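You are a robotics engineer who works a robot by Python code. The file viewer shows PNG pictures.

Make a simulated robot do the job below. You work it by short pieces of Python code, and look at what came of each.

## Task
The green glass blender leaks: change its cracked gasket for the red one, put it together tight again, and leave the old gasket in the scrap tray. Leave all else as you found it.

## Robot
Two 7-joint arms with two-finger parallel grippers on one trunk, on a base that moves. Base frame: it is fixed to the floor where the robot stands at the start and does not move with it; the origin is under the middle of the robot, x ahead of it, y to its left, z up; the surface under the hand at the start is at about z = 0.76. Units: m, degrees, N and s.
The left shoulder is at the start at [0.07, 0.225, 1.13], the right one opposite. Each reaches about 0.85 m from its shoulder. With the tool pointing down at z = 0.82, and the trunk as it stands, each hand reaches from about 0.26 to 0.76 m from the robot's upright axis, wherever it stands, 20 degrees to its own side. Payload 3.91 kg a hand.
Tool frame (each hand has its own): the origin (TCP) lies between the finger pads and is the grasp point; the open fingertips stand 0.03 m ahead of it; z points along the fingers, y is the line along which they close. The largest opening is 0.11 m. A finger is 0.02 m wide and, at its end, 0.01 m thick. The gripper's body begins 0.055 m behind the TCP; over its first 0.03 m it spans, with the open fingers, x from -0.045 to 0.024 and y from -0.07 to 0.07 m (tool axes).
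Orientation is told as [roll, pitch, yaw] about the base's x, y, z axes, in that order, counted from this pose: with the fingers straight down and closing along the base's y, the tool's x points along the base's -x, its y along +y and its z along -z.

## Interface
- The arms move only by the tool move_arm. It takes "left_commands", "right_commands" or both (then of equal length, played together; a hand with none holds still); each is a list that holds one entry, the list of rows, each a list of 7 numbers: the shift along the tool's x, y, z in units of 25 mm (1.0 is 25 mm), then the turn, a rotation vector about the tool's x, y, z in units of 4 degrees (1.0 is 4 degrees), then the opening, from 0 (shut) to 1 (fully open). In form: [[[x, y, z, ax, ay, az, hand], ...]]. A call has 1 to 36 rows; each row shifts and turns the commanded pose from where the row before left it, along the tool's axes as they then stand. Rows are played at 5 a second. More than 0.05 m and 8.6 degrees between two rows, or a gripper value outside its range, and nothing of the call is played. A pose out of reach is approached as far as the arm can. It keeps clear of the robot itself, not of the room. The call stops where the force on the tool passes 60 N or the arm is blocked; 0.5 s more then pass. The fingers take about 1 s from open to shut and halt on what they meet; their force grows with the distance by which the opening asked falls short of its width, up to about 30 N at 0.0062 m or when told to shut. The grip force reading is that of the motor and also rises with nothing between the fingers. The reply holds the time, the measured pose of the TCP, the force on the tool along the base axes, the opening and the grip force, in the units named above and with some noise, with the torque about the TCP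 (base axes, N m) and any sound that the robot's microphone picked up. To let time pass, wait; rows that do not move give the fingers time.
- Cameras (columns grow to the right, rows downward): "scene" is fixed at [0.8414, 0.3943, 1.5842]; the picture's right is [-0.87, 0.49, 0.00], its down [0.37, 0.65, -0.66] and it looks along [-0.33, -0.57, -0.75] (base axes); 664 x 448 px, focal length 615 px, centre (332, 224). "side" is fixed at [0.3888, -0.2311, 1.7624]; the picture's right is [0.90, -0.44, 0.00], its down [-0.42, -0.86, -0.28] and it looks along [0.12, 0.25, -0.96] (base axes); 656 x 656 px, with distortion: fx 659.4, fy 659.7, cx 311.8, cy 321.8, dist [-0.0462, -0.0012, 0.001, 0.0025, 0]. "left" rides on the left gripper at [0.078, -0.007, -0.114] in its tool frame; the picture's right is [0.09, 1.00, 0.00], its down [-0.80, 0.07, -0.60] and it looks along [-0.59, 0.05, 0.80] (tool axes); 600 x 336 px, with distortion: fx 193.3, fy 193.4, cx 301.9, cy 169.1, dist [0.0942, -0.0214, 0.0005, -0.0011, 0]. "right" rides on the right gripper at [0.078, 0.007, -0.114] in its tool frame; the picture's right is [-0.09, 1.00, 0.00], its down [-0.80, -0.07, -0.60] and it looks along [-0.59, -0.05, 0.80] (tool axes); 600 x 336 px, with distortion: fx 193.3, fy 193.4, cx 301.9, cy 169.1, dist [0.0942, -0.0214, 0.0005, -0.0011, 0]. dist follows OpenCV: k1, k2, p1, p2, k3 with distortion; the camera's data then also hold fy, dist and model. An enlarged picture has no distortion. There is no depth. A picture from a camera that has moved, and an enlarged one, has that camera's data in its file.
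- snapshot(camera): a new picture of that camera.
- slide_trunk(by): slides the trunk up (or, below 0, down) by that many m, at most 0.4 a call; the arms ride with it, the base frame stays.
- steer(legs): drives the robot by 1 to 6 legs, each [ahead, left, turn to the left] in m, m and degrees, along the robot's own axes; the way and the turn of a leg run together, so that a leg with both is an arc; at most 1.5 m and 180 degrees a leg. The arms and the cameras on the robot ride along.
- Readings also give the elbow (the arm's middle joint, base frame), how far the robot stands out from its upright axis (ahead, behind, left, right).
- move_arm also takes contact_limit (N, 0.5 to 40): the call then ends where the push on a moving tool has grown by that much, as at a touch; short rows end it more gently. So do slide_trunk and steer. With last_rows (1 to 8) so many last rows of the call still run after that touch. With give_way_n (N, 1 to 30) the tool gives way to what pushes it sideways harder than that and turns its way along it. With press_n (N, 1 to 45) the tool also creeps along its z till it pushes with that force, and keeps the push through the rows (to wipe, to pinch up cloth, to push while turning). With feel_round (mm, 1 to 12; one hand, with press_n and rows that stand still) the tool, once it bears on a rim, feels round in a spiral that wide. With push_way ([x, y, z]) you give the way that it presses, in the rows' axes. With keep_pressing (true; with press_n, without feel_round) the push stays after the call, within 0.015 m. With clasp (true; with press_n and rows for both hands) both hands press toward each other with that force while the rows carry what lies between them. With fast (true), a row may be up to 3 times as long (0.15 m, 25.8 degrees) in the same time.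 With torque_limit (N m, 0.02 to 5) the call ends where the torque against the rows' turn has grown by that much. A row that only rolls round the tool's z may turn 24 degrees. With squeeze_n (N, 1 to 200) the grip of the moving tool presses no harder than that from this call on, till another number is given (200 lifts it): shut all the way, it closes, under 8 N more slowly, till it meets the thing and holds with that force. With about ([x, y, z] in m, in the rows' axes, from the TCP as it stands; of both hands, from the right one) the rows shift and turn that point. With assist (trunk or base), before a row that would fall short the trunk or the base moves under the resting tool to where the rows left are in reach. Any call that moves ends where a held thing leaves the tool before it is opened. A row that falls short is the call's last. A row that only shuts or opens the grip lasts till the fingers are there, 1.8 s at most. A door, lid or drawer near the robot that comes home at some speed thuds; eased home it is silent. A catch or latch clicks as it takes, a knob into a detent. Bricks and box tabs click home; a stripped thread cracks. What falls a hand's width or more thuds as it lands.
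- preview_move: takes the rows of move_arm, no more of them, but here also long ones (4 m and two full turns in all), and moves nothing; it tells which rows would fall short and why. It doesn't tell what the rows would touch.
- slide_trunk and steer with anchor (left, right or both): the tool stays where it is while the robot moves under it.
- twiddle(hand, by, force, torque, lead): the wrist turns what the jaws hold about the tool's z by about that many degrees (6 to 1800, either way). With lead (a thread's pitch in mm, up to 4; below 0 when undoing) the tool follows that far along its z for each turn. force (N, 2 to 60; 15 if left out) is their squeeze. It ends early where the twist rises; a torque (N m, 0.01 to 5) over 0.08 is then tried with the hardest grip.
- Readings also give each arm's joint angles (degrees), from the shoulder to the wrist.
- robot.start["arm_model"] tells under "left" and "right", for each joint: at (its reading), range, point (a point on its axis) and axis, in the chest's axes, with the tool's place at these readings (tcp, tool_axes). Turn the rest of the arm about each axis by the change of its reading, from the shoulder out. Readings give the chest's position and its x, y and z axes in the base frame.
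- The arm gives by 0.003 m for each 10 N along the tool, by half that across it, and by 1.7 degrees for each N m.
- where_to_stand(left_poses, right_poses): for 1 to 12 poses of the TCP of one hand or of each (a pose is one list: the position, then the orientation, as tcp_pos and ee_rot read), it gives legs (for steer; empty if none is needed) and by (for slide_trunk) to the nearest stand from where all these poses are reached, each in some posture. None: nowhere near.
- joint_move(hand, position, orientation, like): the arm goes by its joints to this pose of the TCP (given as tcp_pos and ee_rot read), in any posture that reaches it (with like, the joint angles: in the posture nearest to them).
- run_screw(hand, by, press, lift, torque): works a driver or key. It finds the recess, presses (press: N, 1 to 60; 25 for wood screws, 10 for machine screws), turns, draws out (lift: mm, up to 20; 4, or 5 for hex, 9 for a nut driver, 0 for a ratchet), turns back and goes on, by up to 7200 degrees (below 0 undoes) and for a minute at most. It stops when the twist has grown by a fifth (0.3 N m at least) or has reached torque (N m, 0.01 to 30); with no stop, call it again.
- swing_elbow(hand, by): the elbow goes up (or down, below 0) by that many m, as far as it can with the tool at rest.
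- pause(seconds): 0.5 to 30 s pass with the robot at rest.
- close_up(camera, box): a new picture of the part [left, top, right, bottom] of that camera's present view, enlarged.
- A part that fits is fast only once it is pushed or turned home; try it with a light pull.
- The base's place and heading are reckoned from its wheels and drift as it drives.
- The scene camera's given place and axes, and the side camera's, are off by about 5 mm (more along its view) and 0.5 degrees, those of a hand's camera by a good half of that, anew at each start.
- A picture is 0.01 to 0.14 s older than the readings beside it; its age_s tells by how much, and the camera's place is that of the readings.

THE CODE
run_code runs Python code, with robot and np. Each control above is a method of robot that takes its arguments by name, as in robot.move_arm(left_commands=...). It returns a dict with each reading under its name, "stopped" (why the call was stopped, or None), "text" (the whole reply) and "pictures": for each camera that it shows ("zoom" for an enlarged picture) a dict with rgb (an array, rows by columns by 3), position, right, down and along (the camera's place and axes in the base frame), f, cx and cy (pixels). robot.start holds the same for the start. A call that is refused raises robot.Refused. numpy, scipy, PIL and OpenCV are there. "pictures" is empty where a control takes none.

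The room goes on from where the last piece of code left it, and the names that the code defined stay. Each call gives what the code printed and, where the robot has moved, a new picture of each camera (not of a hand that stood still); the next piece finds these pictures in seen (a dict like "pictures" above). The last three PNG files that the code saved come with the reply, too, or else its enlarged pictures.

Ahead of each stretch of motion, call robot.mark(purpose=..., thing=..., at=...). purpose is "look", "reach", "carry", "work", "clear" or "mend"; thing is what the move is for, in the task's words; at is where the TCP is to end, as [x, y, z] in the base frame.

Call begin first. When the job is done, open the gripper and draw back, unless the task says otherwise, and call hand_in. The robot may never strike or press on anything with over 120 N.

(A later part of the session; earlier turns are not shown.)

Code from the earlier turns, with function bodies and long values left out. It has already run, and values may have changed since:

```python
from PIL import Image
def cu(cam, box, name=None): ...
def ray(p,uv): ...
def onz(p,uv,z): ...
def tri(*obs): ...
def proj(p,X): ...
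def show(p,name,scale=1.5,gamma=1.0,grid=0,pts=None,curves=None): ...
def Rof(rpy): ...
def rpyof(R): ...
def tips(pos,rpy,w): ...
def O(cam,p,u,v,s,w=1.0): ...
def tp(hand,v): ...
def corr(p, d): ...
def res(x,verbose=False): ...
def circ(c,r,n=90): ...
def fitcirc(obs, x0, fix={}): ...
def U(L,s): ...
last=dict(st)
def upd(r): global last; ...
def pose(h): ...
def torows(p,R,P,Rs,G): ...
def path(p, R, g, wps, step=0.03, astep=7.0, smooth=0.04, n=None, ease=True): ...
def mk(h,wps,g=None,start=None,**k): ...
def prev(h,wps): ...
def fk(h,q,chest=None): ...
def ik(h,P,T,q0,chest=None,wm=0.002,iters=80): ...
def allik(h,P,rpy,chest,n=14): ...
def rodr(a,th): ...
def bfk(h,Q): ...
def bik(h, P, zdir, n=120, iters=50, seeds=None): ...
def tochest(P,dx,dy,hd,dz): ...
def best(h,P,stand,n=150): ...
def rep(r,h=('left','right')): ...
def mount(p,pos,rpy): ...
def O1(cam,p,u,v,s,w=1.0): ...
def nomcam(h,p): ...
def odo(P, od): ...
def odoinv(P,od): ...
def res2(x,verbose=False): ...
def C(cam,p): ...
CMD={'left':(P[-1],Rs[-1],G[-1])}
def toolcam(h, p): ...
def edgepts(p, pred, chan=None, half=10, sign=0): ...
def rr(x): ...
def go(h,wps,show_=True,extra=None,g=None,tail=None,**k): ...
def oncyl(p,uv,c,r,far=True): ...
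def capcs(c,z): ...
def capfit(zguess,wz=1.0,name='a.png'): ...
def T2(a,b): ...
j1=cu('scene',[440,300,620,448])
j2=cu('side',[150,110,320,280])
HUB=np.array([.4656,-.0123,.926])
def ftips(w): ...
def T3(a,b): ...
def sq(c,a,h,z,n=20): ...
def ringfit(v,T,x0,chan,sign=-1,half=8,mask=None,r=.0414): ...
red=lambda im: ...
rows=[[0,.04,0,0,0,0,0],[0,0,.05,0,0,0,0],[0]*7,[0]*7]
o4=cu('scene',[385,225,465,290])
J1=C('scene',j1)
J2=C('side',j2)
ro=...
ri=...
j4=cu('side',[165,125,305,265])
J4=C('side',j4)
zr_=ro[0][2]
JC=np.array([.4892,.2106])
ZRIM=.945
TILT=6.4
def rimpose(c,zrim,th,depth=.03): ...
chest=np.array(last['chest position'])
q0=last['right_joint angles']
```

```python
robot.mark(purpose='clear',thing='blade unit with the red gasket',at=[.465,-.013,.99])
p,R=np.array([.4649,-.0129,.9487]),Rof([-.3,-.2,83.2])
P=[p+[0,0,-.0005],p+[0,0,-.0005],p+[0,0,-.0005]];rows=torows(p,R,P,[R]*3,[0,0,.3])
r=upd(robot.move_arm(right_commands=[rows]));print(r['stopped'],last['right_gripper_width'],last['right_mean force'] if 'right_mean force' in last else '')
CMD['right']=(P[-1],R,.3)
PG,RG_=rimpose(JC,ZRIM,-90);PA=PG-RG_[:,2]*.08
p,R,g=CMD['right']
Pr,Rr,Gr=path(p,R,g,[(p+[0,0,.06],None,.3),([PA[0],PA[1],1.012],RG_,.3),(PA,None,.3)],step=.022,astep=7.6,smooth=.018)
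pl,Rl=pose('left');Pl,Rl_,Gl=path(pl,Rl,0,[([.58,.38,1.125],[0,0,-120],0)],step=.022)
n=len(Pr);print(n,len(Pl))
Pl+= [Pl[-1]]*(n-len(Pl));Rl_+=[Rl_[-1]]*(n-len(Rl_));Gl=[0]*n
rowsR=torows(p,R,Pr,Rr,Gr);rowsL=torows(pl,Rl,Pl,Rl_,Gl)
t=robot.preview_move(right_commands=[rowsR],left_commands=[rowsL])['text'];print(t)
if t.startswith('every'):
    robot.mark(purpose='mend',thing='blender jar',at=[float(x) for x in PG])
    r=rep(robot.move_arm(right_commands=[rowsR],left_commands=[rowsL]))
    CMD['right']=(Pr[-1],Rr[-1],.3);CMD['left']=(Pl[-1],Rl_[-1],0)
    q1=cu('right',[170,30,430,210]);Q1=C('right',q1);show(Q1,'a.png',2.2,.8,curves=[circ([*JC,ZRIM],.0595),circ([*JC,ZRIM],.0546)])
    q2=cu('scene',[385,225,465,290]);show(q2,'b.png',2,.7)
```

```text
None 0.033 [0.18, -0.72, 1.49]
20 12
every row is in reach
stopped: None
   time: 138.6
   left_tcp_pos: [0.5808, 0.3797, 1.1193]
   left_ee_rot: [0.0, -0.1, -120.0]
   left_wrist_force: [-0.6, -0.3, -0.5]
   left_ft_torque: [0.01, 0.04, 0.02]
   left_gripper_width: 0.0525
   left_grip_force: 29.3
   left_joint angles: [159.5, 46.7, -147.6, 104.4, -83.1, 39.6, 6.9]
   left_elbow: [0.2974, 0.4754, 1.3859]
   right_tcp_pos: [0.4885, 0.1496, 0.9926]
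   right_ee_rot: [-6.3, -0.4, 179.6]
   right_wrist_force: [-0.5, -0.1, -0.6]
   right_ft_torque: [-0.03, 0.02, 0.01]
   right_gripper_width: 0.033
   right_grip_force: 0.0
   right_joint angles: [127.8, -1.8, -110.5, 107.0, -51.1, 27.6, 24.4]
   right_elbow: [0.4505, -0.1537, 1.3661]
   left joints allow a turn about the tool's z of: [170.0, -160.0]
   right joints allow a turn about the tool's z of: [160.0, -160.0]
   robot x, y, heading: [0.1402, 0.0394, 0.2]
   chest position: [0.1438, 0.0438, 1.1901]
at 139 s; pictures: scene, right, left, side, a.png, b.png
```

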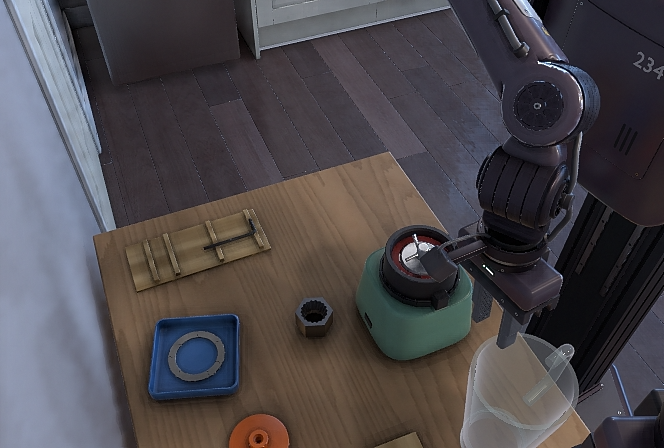

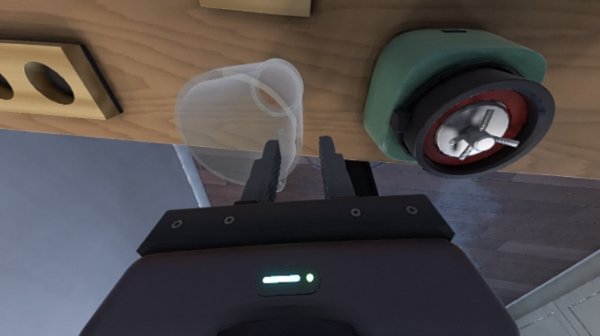

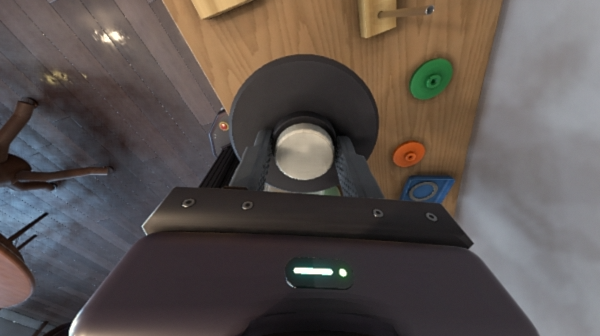

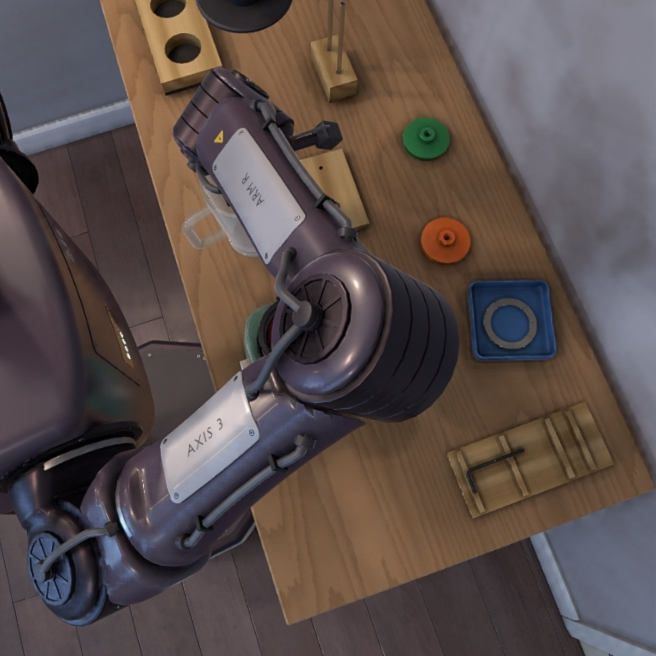

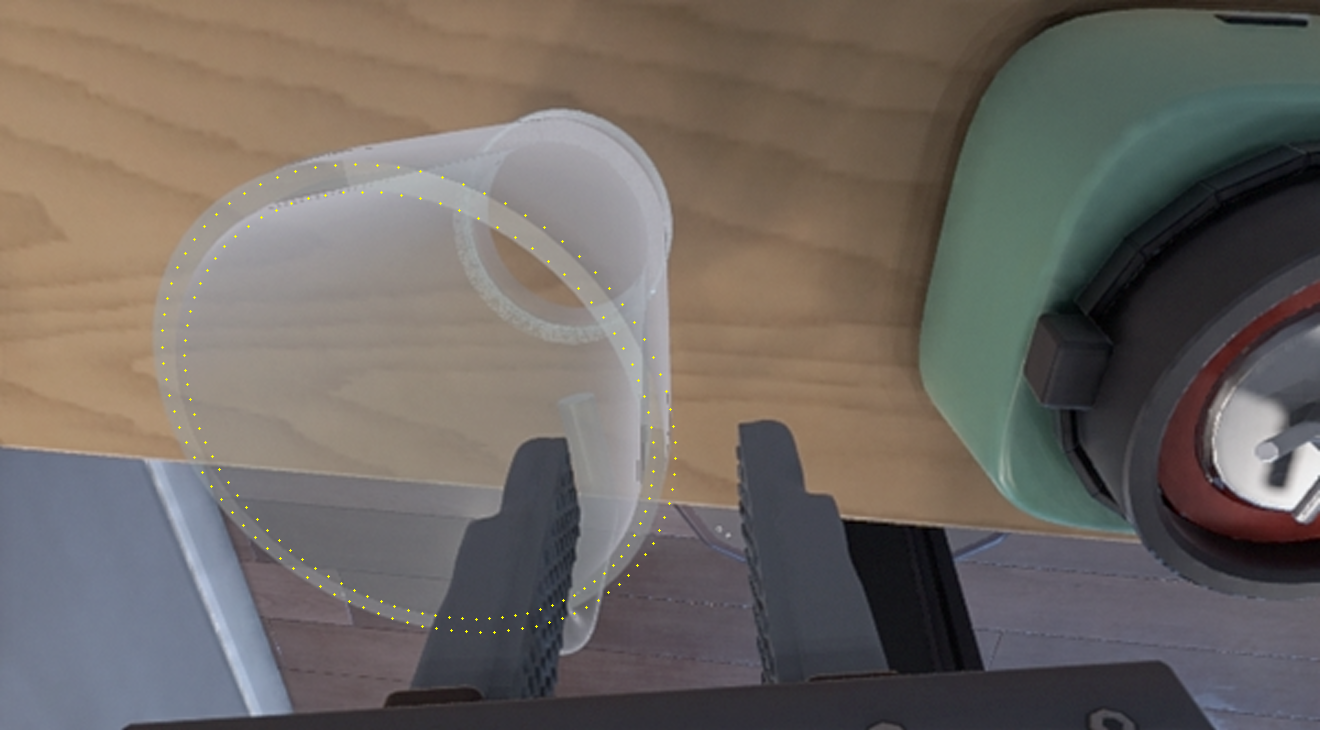

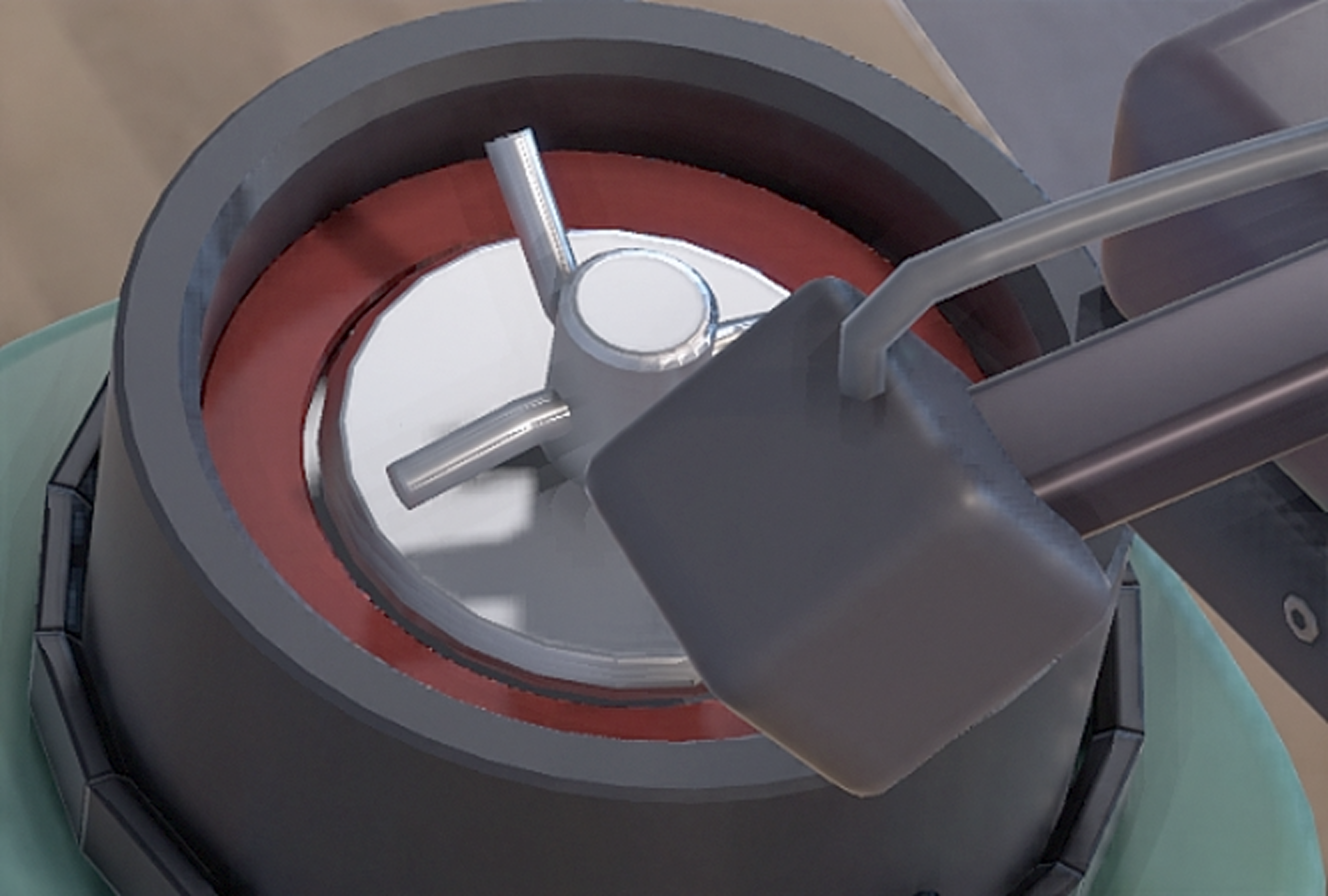

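```python
def worldcam(h,p,pos,R):
    T=toolcam(h,p);q=dict(T);q['position']=pos+R@T['position']
    for k in('right','down','along'): q[k]=R@T[k]
    return q
p,R,g=CMD['right'];W=worldcam('right',q1,p,Rof(last['right_ee_rot']))
f,e=fitcirc([(W,U([(153,335),(200,218),(500,205),(580,265),(668,440),(650,538),(240,520),(400,620)],2.2))],[*JC,ZRIM,.0595],{2:ZRIM});print(f,e)
f2,e=fitcirc([(W,U([(180,345),(225,232),(490,226),(570,285),(647,450),(630,530),(400,608)],2.2))],[*JC,ZRIM,.0546],{2:ZRIM});print(f2,e)
```

```text
[0.4876 0.2117 0.945  0.0603] [ 0.8  0.4 -0.5 -0.4  0.1  0.6 -1.1  0.2]
[0.4874 0.2118 0.945  0.0556] [-0.4  0.5 -0.2  0.   0.  -0.   0.1]
at 139 s; pictures: none, as the robot has not moved
```

```python
PG,RG_=rimpose([.4886,.2112],ZRIM+.001,-90)
robot.mark(purpose='reach',thing='blender jar',at=[float(x) for x in PG])
r=go('right',[(PG,RG_,.2)],step=.016,tail=[0,0,0])
q3=cu('scene',[440,260,620,448]);show(q3,'a.png',2,.8)
```

```text
stopped: None
   time: 141.4
   right_tcp_pos: [0.4872, 0.1588, 0.9122]
   right_ee_rot: [-6.8, -0.2, 179.3]
   right_wrist_force: [1.3, 2.0, 0.7]
   right_mean force: [0.91, 1.95, -0.04]
   right_ft_torque: [0.29, 0.0, -0.11]
   right_gripper_width: 0.006
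   right_grip_force: 30.1
   right_joint angles: [119.4, -7.5, -117.3, 104.4, -46.3, 18.2, 24.9]
   right_elbow: [0.4742, -0.1243, 1.33]
   right joints allow a turn about the tool's z of: [160.0, -80.0]
   robot x, y, heading: [0.1402, 0.0394, 0.2]
   chest position: [0.1454, 0.0447, 1.1894]
at 141 s; pictures: scene, right, side, a.png
```

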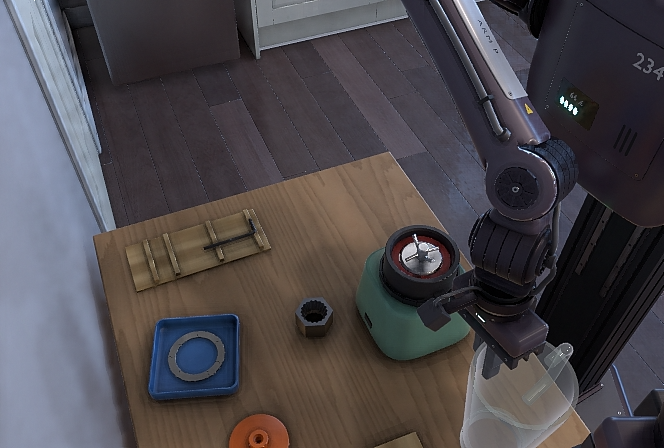

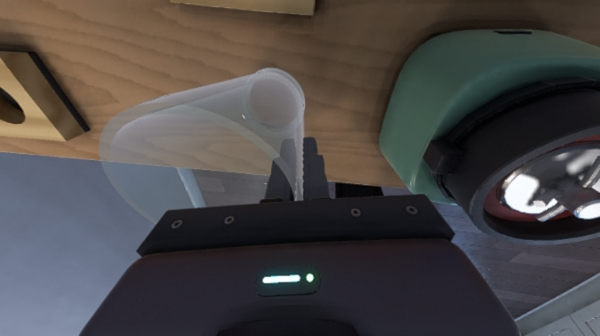

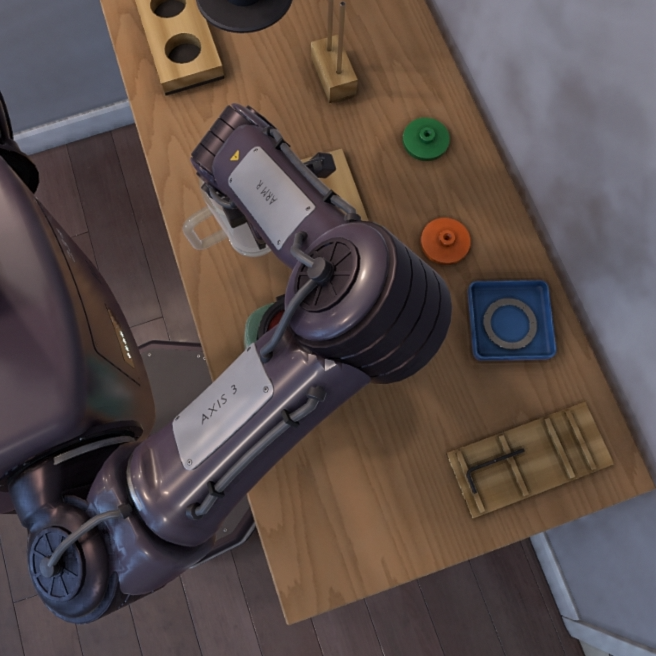

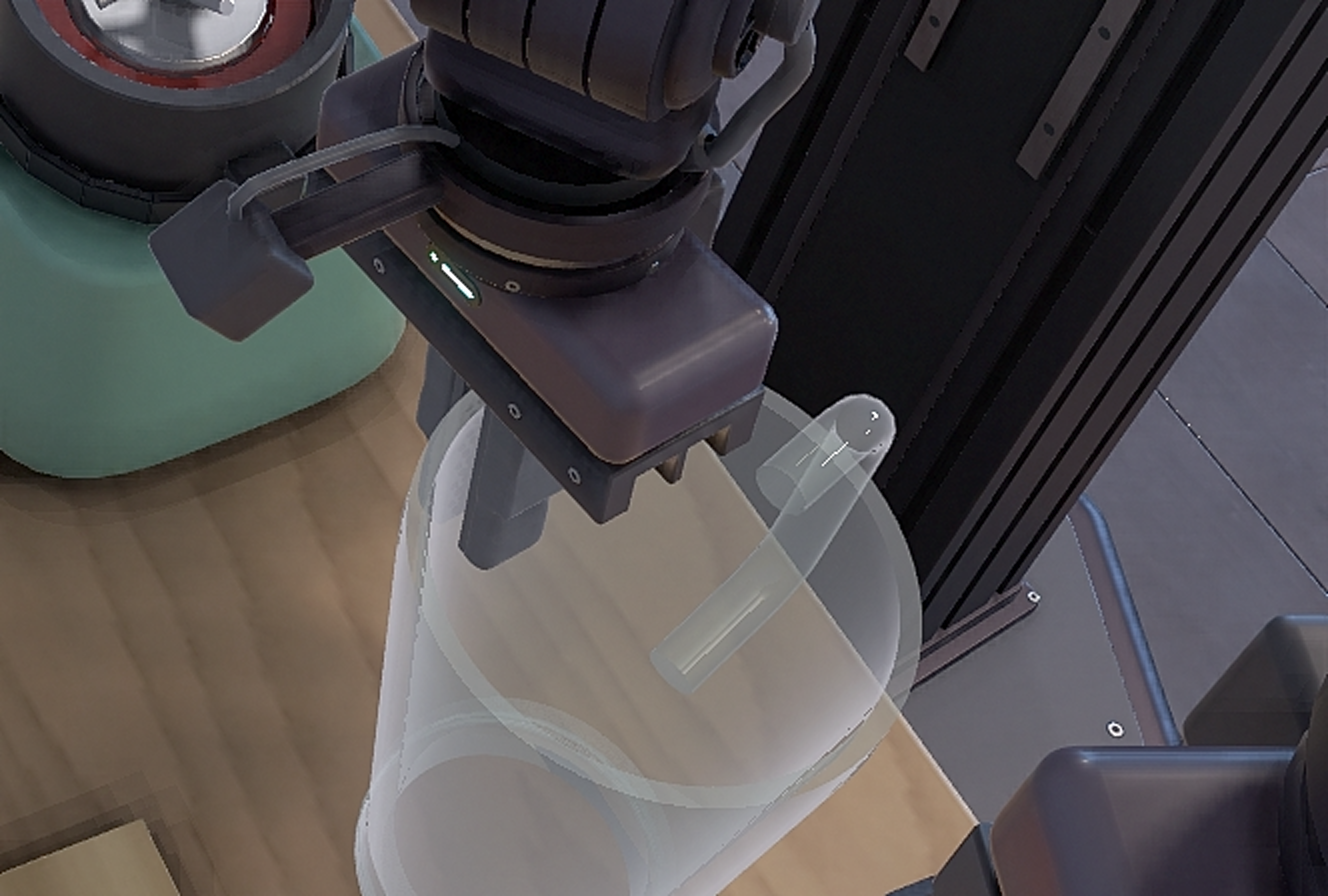

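```python
b0=cu('right',[235,55,325,140])
robot.mark(purpose='carry',thing='blender jar',at=[.466,-.066,1.065])
p,R,g=CMD['right']
r=go('right',[(p+[0,0,.018],None,0)],step=.005,tail=[0,0,0])
b1=cu('right',[235,55,325,140])
Image.fromarray(np.hstack([b0['rgb'],b1['rgb']])).save('a.png')
q4=cu('scene',[440,260,620,448]);show(q4,'b.png',2,.8)
```

```text
stopped: None
   time: 143.3
   right_tcp_pos: [0.4875, 0.1598, 0.9311]
   right_ee_rot: [-6.0, -0.2, 179.6]
   right_wrist_force: [0.6, 0.1, -10.5]
   right_mean force: [0.1, -0.29, -9.44]
   right_ft_torque: [-0.52, -0.07, -0.02]
   right_gripper_width: 0.006
   right_grip_force: 30.4
   right_joint angles: [121.4, -7.0, -115.4, 104.5, -48.0, 20.8, 24.8]
   right_elbow: [0.4679, -0.1298, 1.3365]
   right joints allow a turn about the tool's z of: [160.0, -90.0]
   robot x, y, heading: [0.1402, 0.0394, 0.2]
   chest position: [0.1457, 0.0445, 1.1894]
at 143 s; pictures: scene, right, side, a.png, b.png
```

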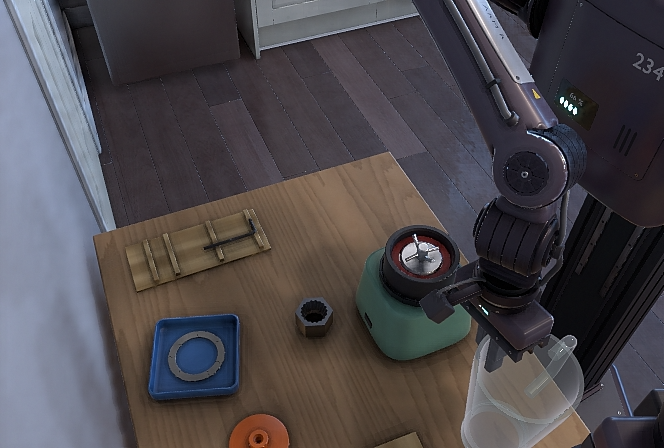

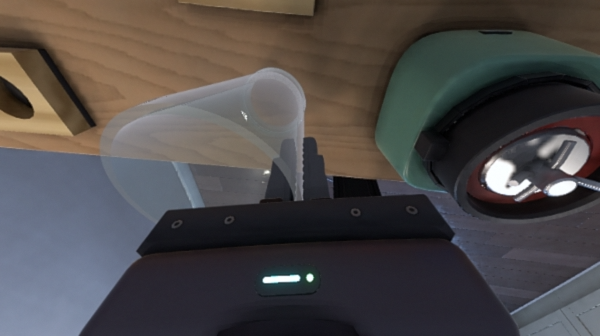

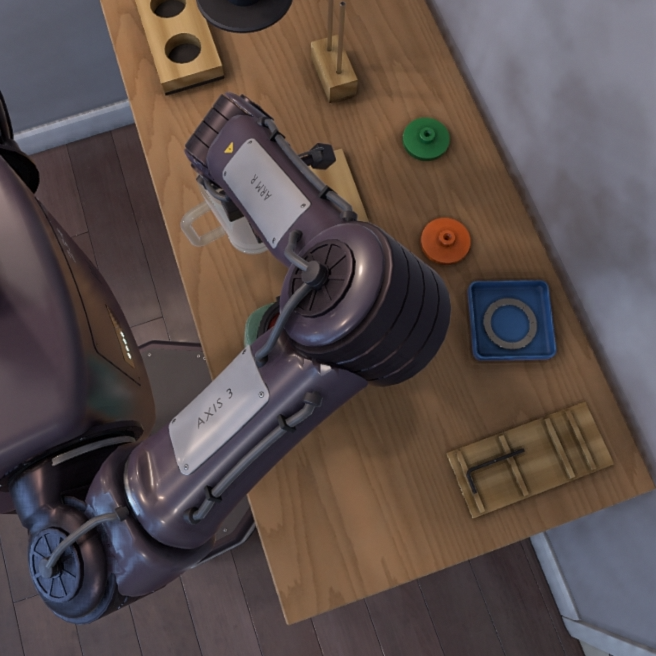

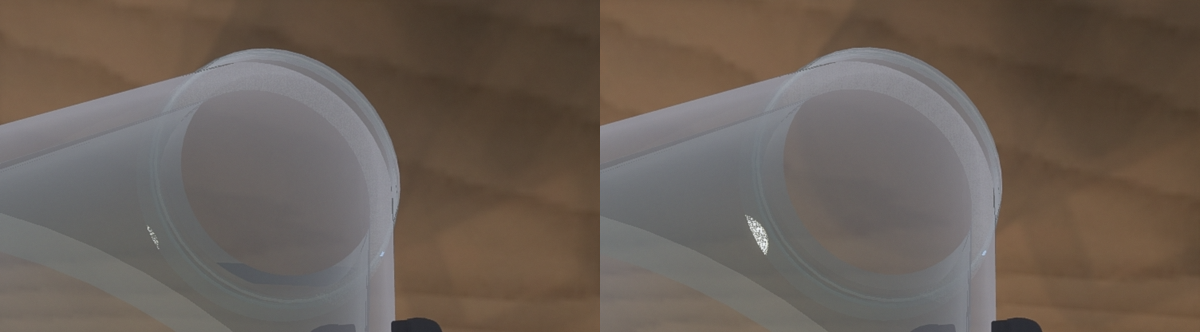

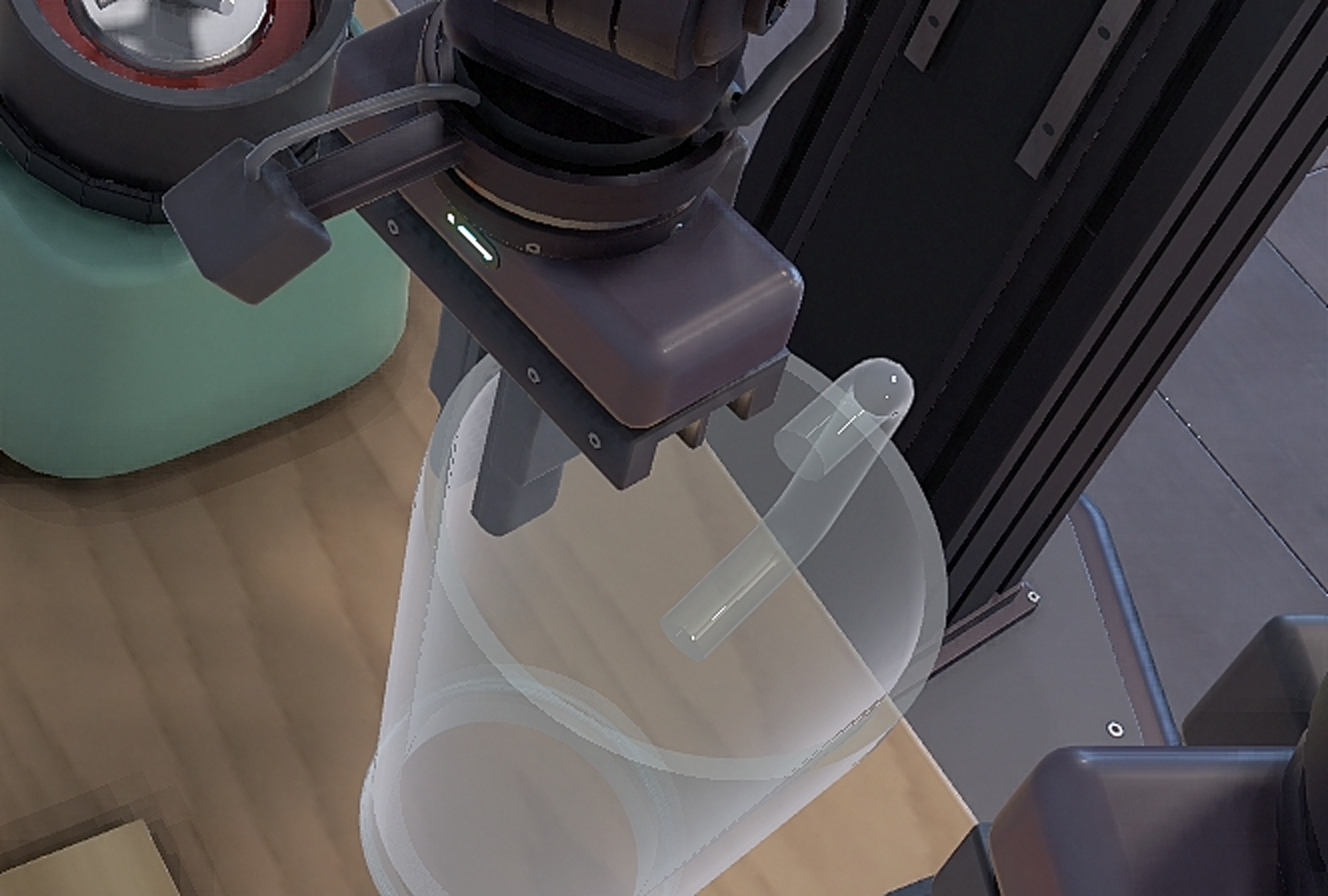

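```python
p,R,g=CMD['right'];RJ=Rof([-7.3,0,180.3])
D=np.array([-.023,-.2235,0])
wps=[(PG+[0,-.02,.12],RJ,0),(PG+[-.005,-.07,.19],None,0),(PG+D+[0,0,.19],None,0),(PG+D+[0,0,.175],None,0)]
P,Rs,G=path(p,R,0,wps,step=.018,smooth=.02)
t=robot.preview_move(right_commands=[torows(p,R,P+[PG+D+[0,0,.14]],Rs+[RJ],G+[0])])['text'];print(t,len(P))
if t.startswith('every'):
    r=go('right',wps,step=.018,smooth=.02,tail=[0])
    e1=cu('scene',[375,195,480,300]);show(e1,'a.png',2.2,.7)
    e2=cu('right',[235,55,325,140]);show(e2,'b.png',2.4,.7)
    e3=cu('side',[225,215,375,395]);show(e3,'c.png',1.5,.7)
```

```text
every row is in reach 24
stopped: None
   time: 148.6
   right_tcp_pos: [0.4645, -0.0647, 1.0891]
   right_ee_rot: [-7.1, -0.1, 179.9]
   right_wrist_force: [-0.2, 0.7, -9.3]
   right_ft_torque: [-0.49, -0.08, 0.04]
   right_gripper_width: 0.006
   right_grip_force: 30.0
   right_joint angles: [147.8, 43.2, -113.6, 135.6, -63.7, 40.6, 6.4]
   right_elbow: [0.3446, -0.3743, 1.3862]
   right joints allow a turn about the tool's z of: [170.0, -180.0]
   robot x, y, heading: [0.1402, 0.0394, 0.2]
   chest position: [0.1455, 0.0417, 1.1931]
at 149 s; pictures: scene, right, side, a.png, b.png, c.png
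```

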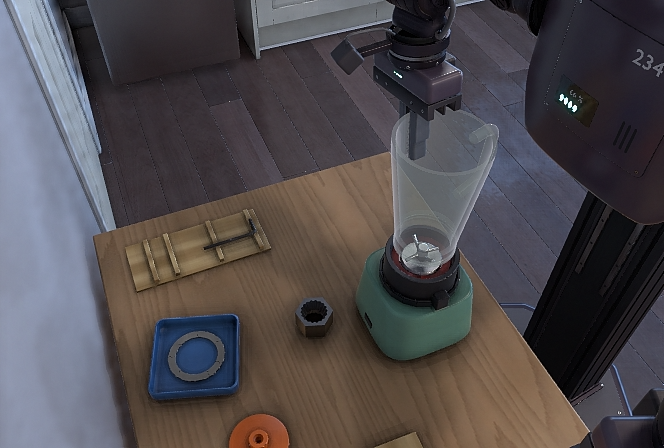

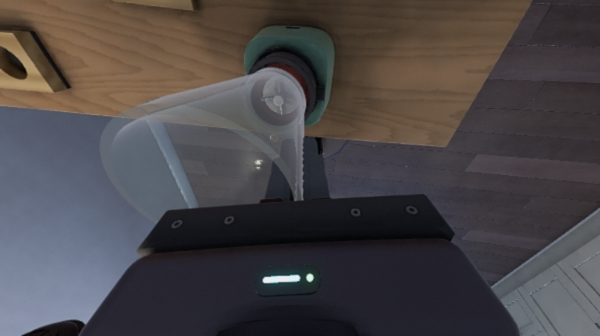

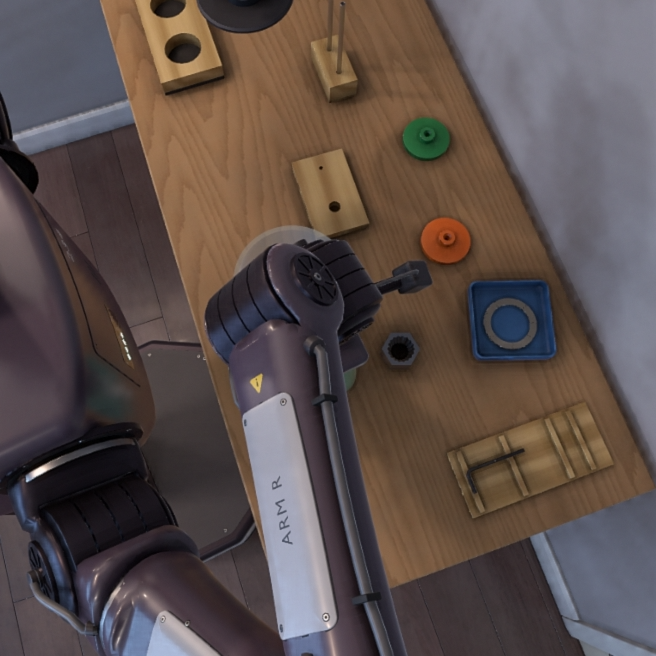

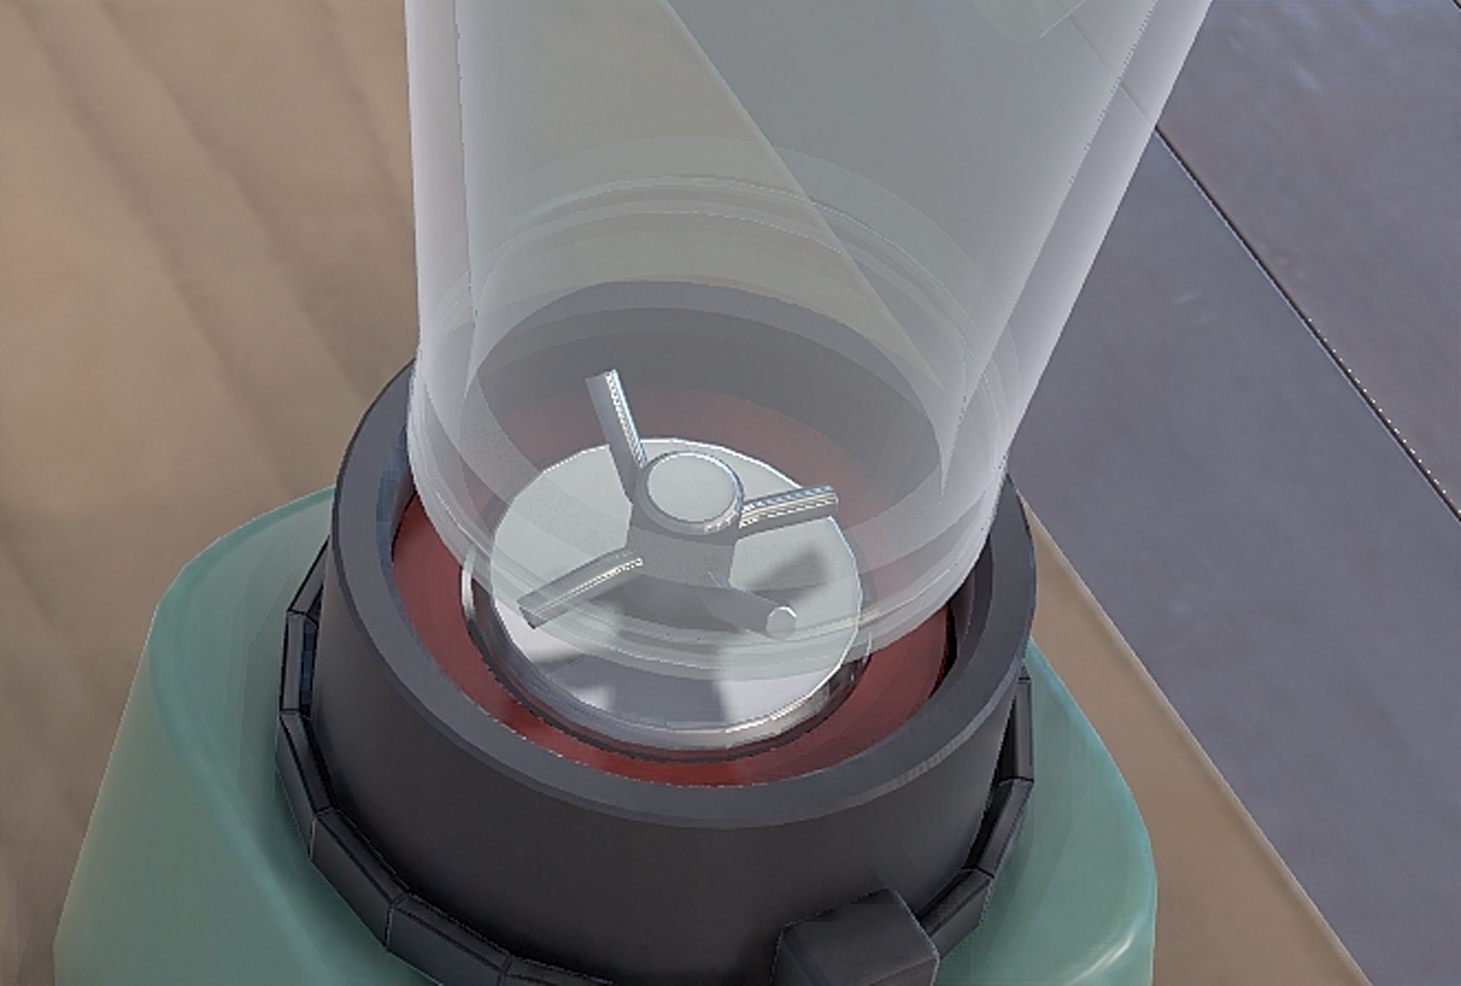

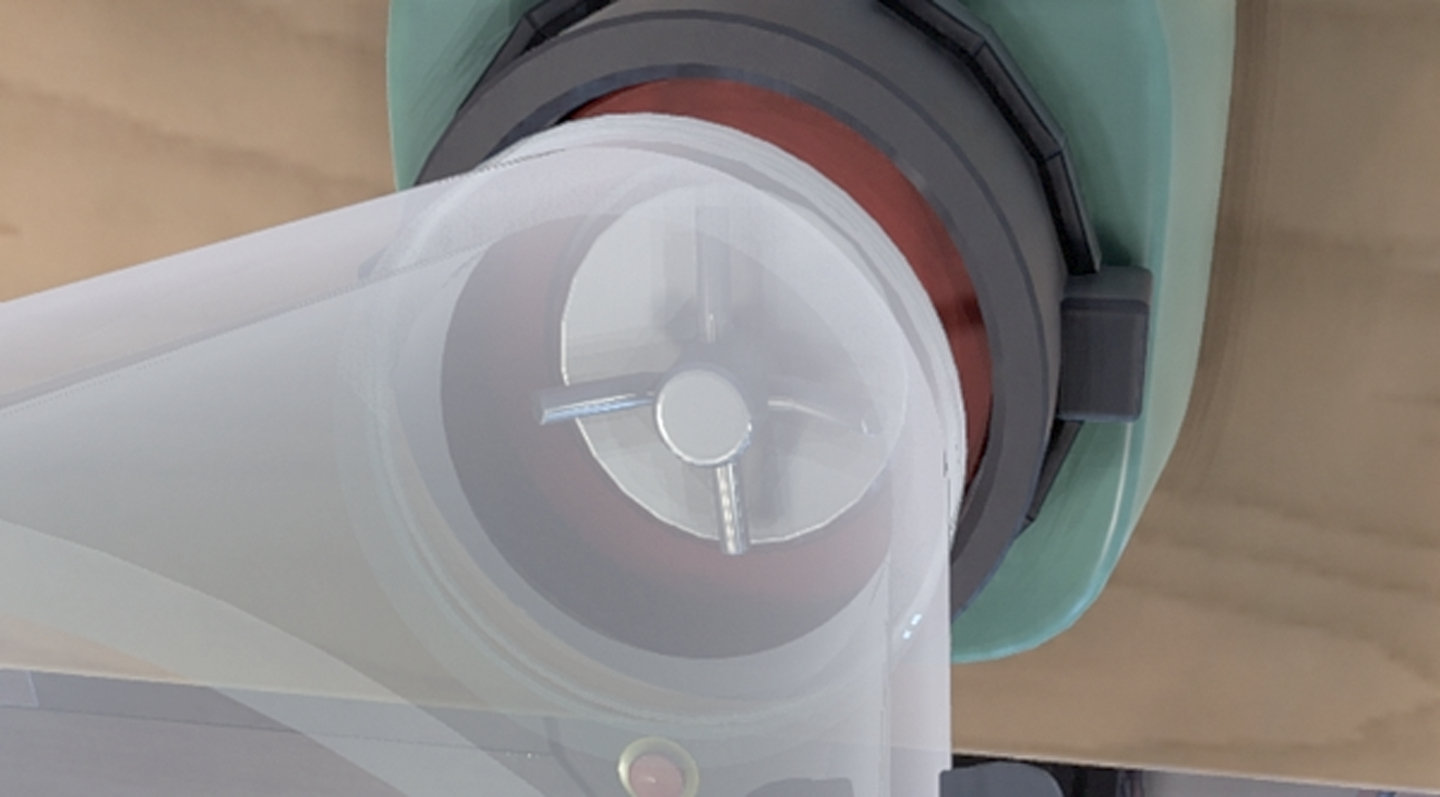

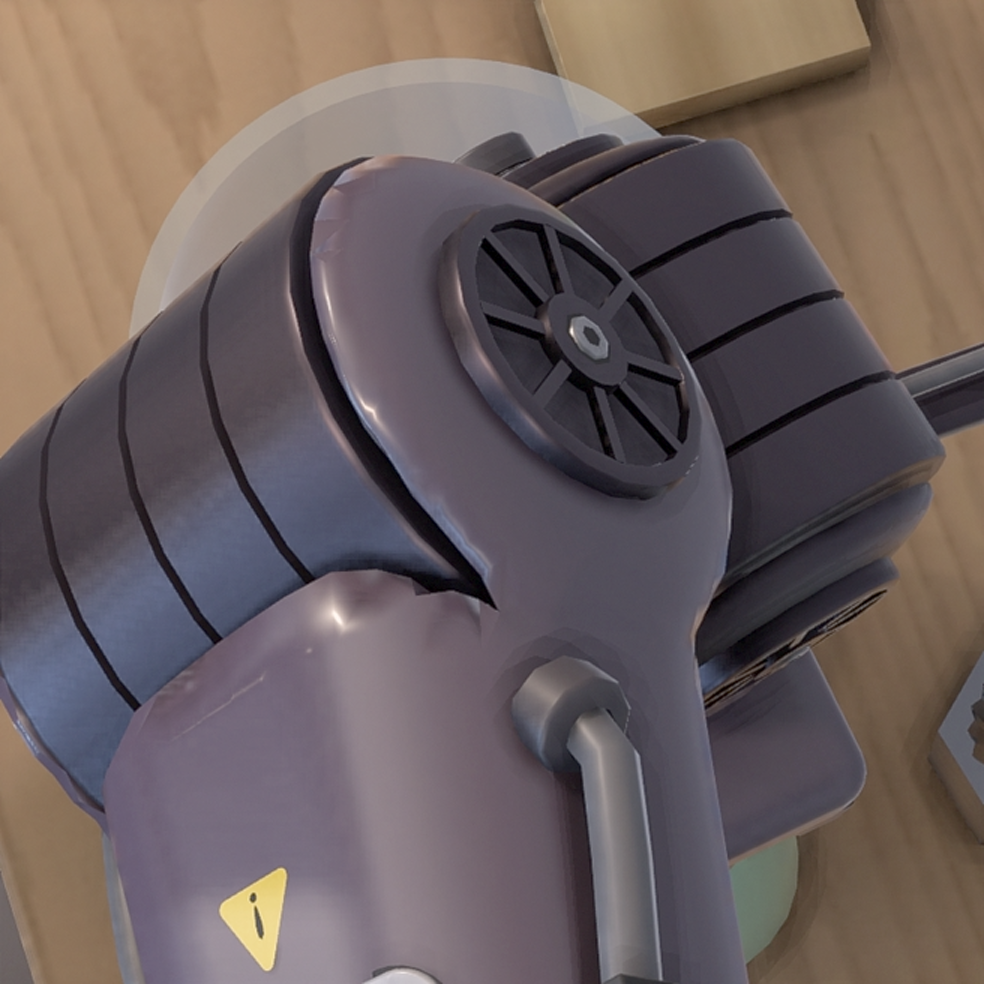

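```python
E1=C('scene',e1);E2=C('right',e2)
hs=U([(692,487)],2.2)[0];hh=U([(703,416)],2.4)[0]
print('hub',tri((E1,hs),(E2,hh)),onz(E1,hs,.9261).round(4),onz(E2,hh,.9261).round(4))
E2b=dict(E2);E2b['position']=E2['position']+(onz(E1,hs,.9261)-onz(E2,hh,.9261))
inS=U([(500,335),(560,297),(670,276),(790,302),(880,360),(935,440)],2.2);inH=U([(442,390),(470,280),(490,520),(580,620),(710,659),(820,625),(885,550)],2.4)
print('in',fitcirc([(E1,inS),(E2b,inH)],[.466,-.012,.937,.033]))
oS=U([(450,550),(560,645),(720,682),(860,650),(960,585)],2.2);oH=U([(640,113),(760,142),(870,225),(940,330),(966,440)],2.4)
print('out',fitcirc([(E1,oS),(E2b,oH)],[.466,-.012,.937,.0415]))
print('collar',fitcirc([(E1,U([(341,520),(1029,580),(720,817),(450,735),(930,765),(372,420)],2.2)),(E2b,U([(680,14),(850,55),(980,190),(1045,380),(1010,545),(480,100)],2.4))],[.466,-.012,.9157,.0506]))
e4=cu('scene',[380,95,510,205]);show(C('scene',e4),'a.png',2.2,.7,curves=[circ([.4662,-.0118,.9375+.1835],.0595),circ([.4662,-.0118,.9375+.1835],.0546)])
```

```text
hub (array([ 0.4659, -0.0126,  0.9274]), [0.0, 0.0]) [ 0.4652 -0.0134  0.9261] [ 0.4655 -0.0123  0.9261]
in (array([ 0.4664, -0.0123,  0.935 ,  0.0348]), array([ 0.5,  0.3,  0. , -0.7, -0.7,  0.2,  0.4, -0.4, -0.7,  0.7,  1. ,
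        0.2, -0.8]))
out (array([ 0.4661, -0.0118,  0.9362,  0.0414]), array([ 0.2,  0.7,  0.1, -1. ,  0.4,  0.2, -0.3, -0.7, -0.1,  0.6]))
collar (array([ 0.4653, -0.0128,  0.9138,  0.0506]), array([-0. , -0.3, -0.8,  0.6,  0.6, -0.1,  0.1,  0.5, -0.8, -0.1,  0.5,
       -0.1]))
at 149 s; pictures: a.png
```

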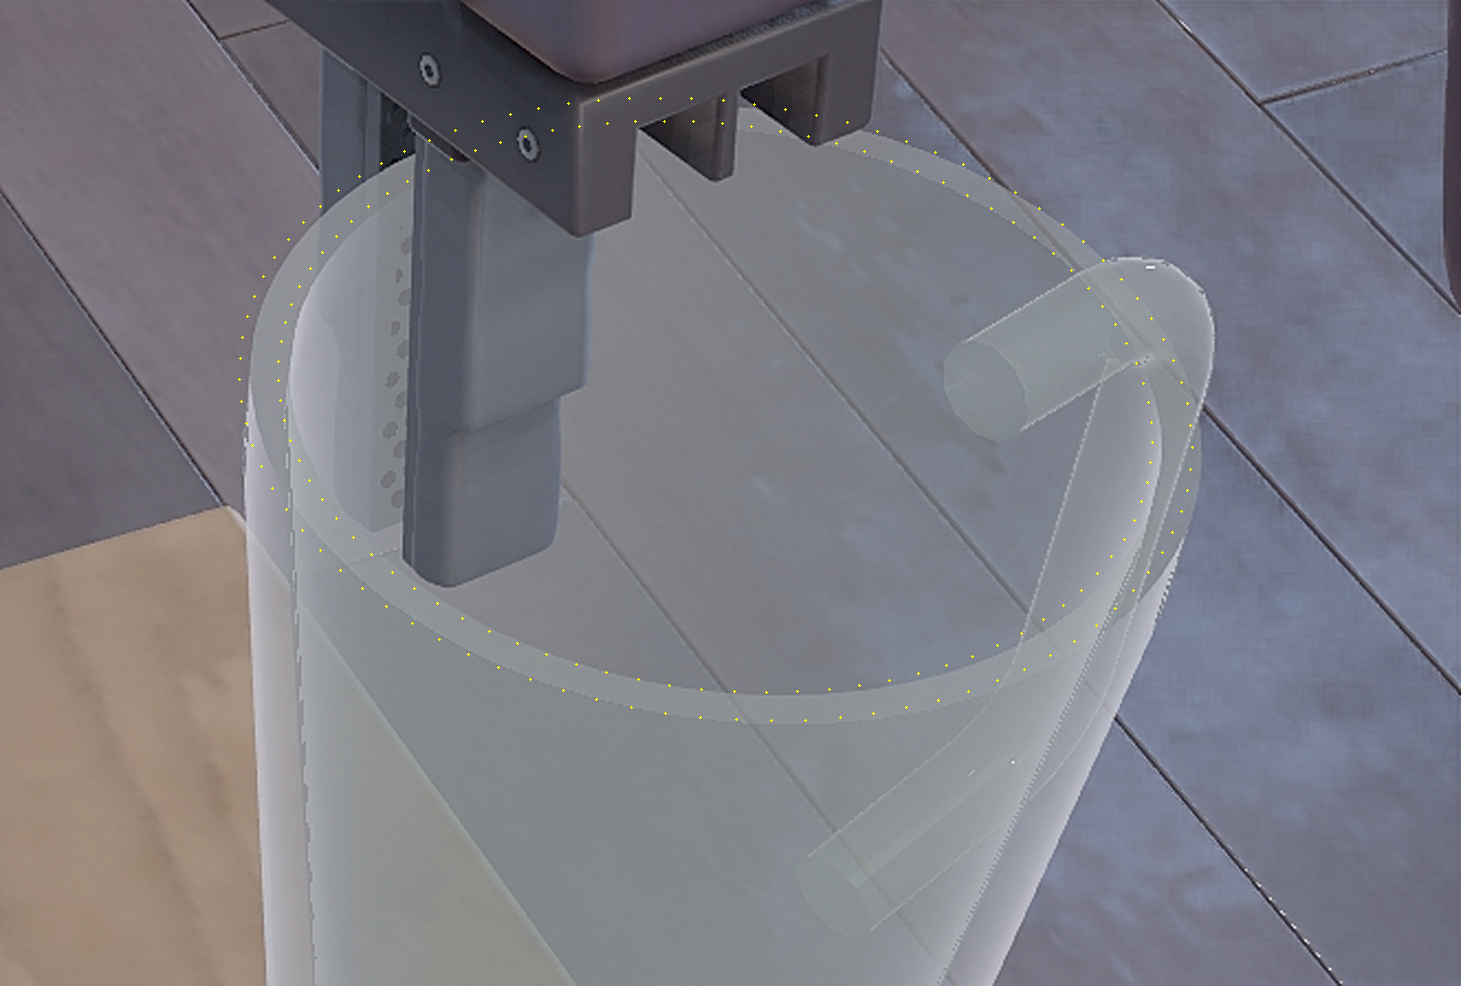

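```python
p,R,g=CMD['right']
r=go('right',[(p+[-.0005,-.0005,-.006],None,0),(p+[-.0005,-.0005,-.038],None,0)],step=.003,smooth=.002,extra=dict(contact_limit=8))
e5=cu('scene',[385,225,465,290]);show(e5,'a.png',2,.6)
e6=cu('scene',[380,115,510,225]);show(C('scene',e6),'b.png',2.2,.7,curves=[circ([.4656,-.0120,.9075+.1835],.0595),circ([.4656,-.012,.9075+.1835],.0546)])
```

```text
stopped: stopped in row 14 (right hand): the force on the tool changed by as much as was asked; the commanded pose now lies on the row's line, as far along as the tool got
   time: 151.9
   right_tcp_pos: [0.4655, -0.0666, 1.0629]
   right_ee_rot: [-7.1, -0.3, 179.9]
   right_wrist_force: [-0.1, -0.3, -7.4]
   right_ft_torque: [-0.44, 0.0, -0.02]
   right_gripper_width: 0.006
   right_grip_force: 30.1
   right_joint angles: [143.9, 43.2, -115.2, 137.1, -62.4, 35.3, 6.7]
   right_elbow: [0.3562, -0.3753, 1.3744]
   right joints allow a turn about the tool's z of: [160.0, -180.0]
   robot x, y, heading: [0.1402, 0.0394, 0.2]
   chest position: [0.1454, 0.0417, 1.193]
   stopped in row 14 (right hand): the force on the tool changed by as much as was asked; the commanded pose now lies on the row's line, as far along as the tool got
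STOPPED stopped in row 14 (right hand): the force on the tool changed by as much as was asked; the commanded pose now lies on the row's line, as far along as the tool got
at 152 s; pictures: scene, right, side, a.png, b.png
```

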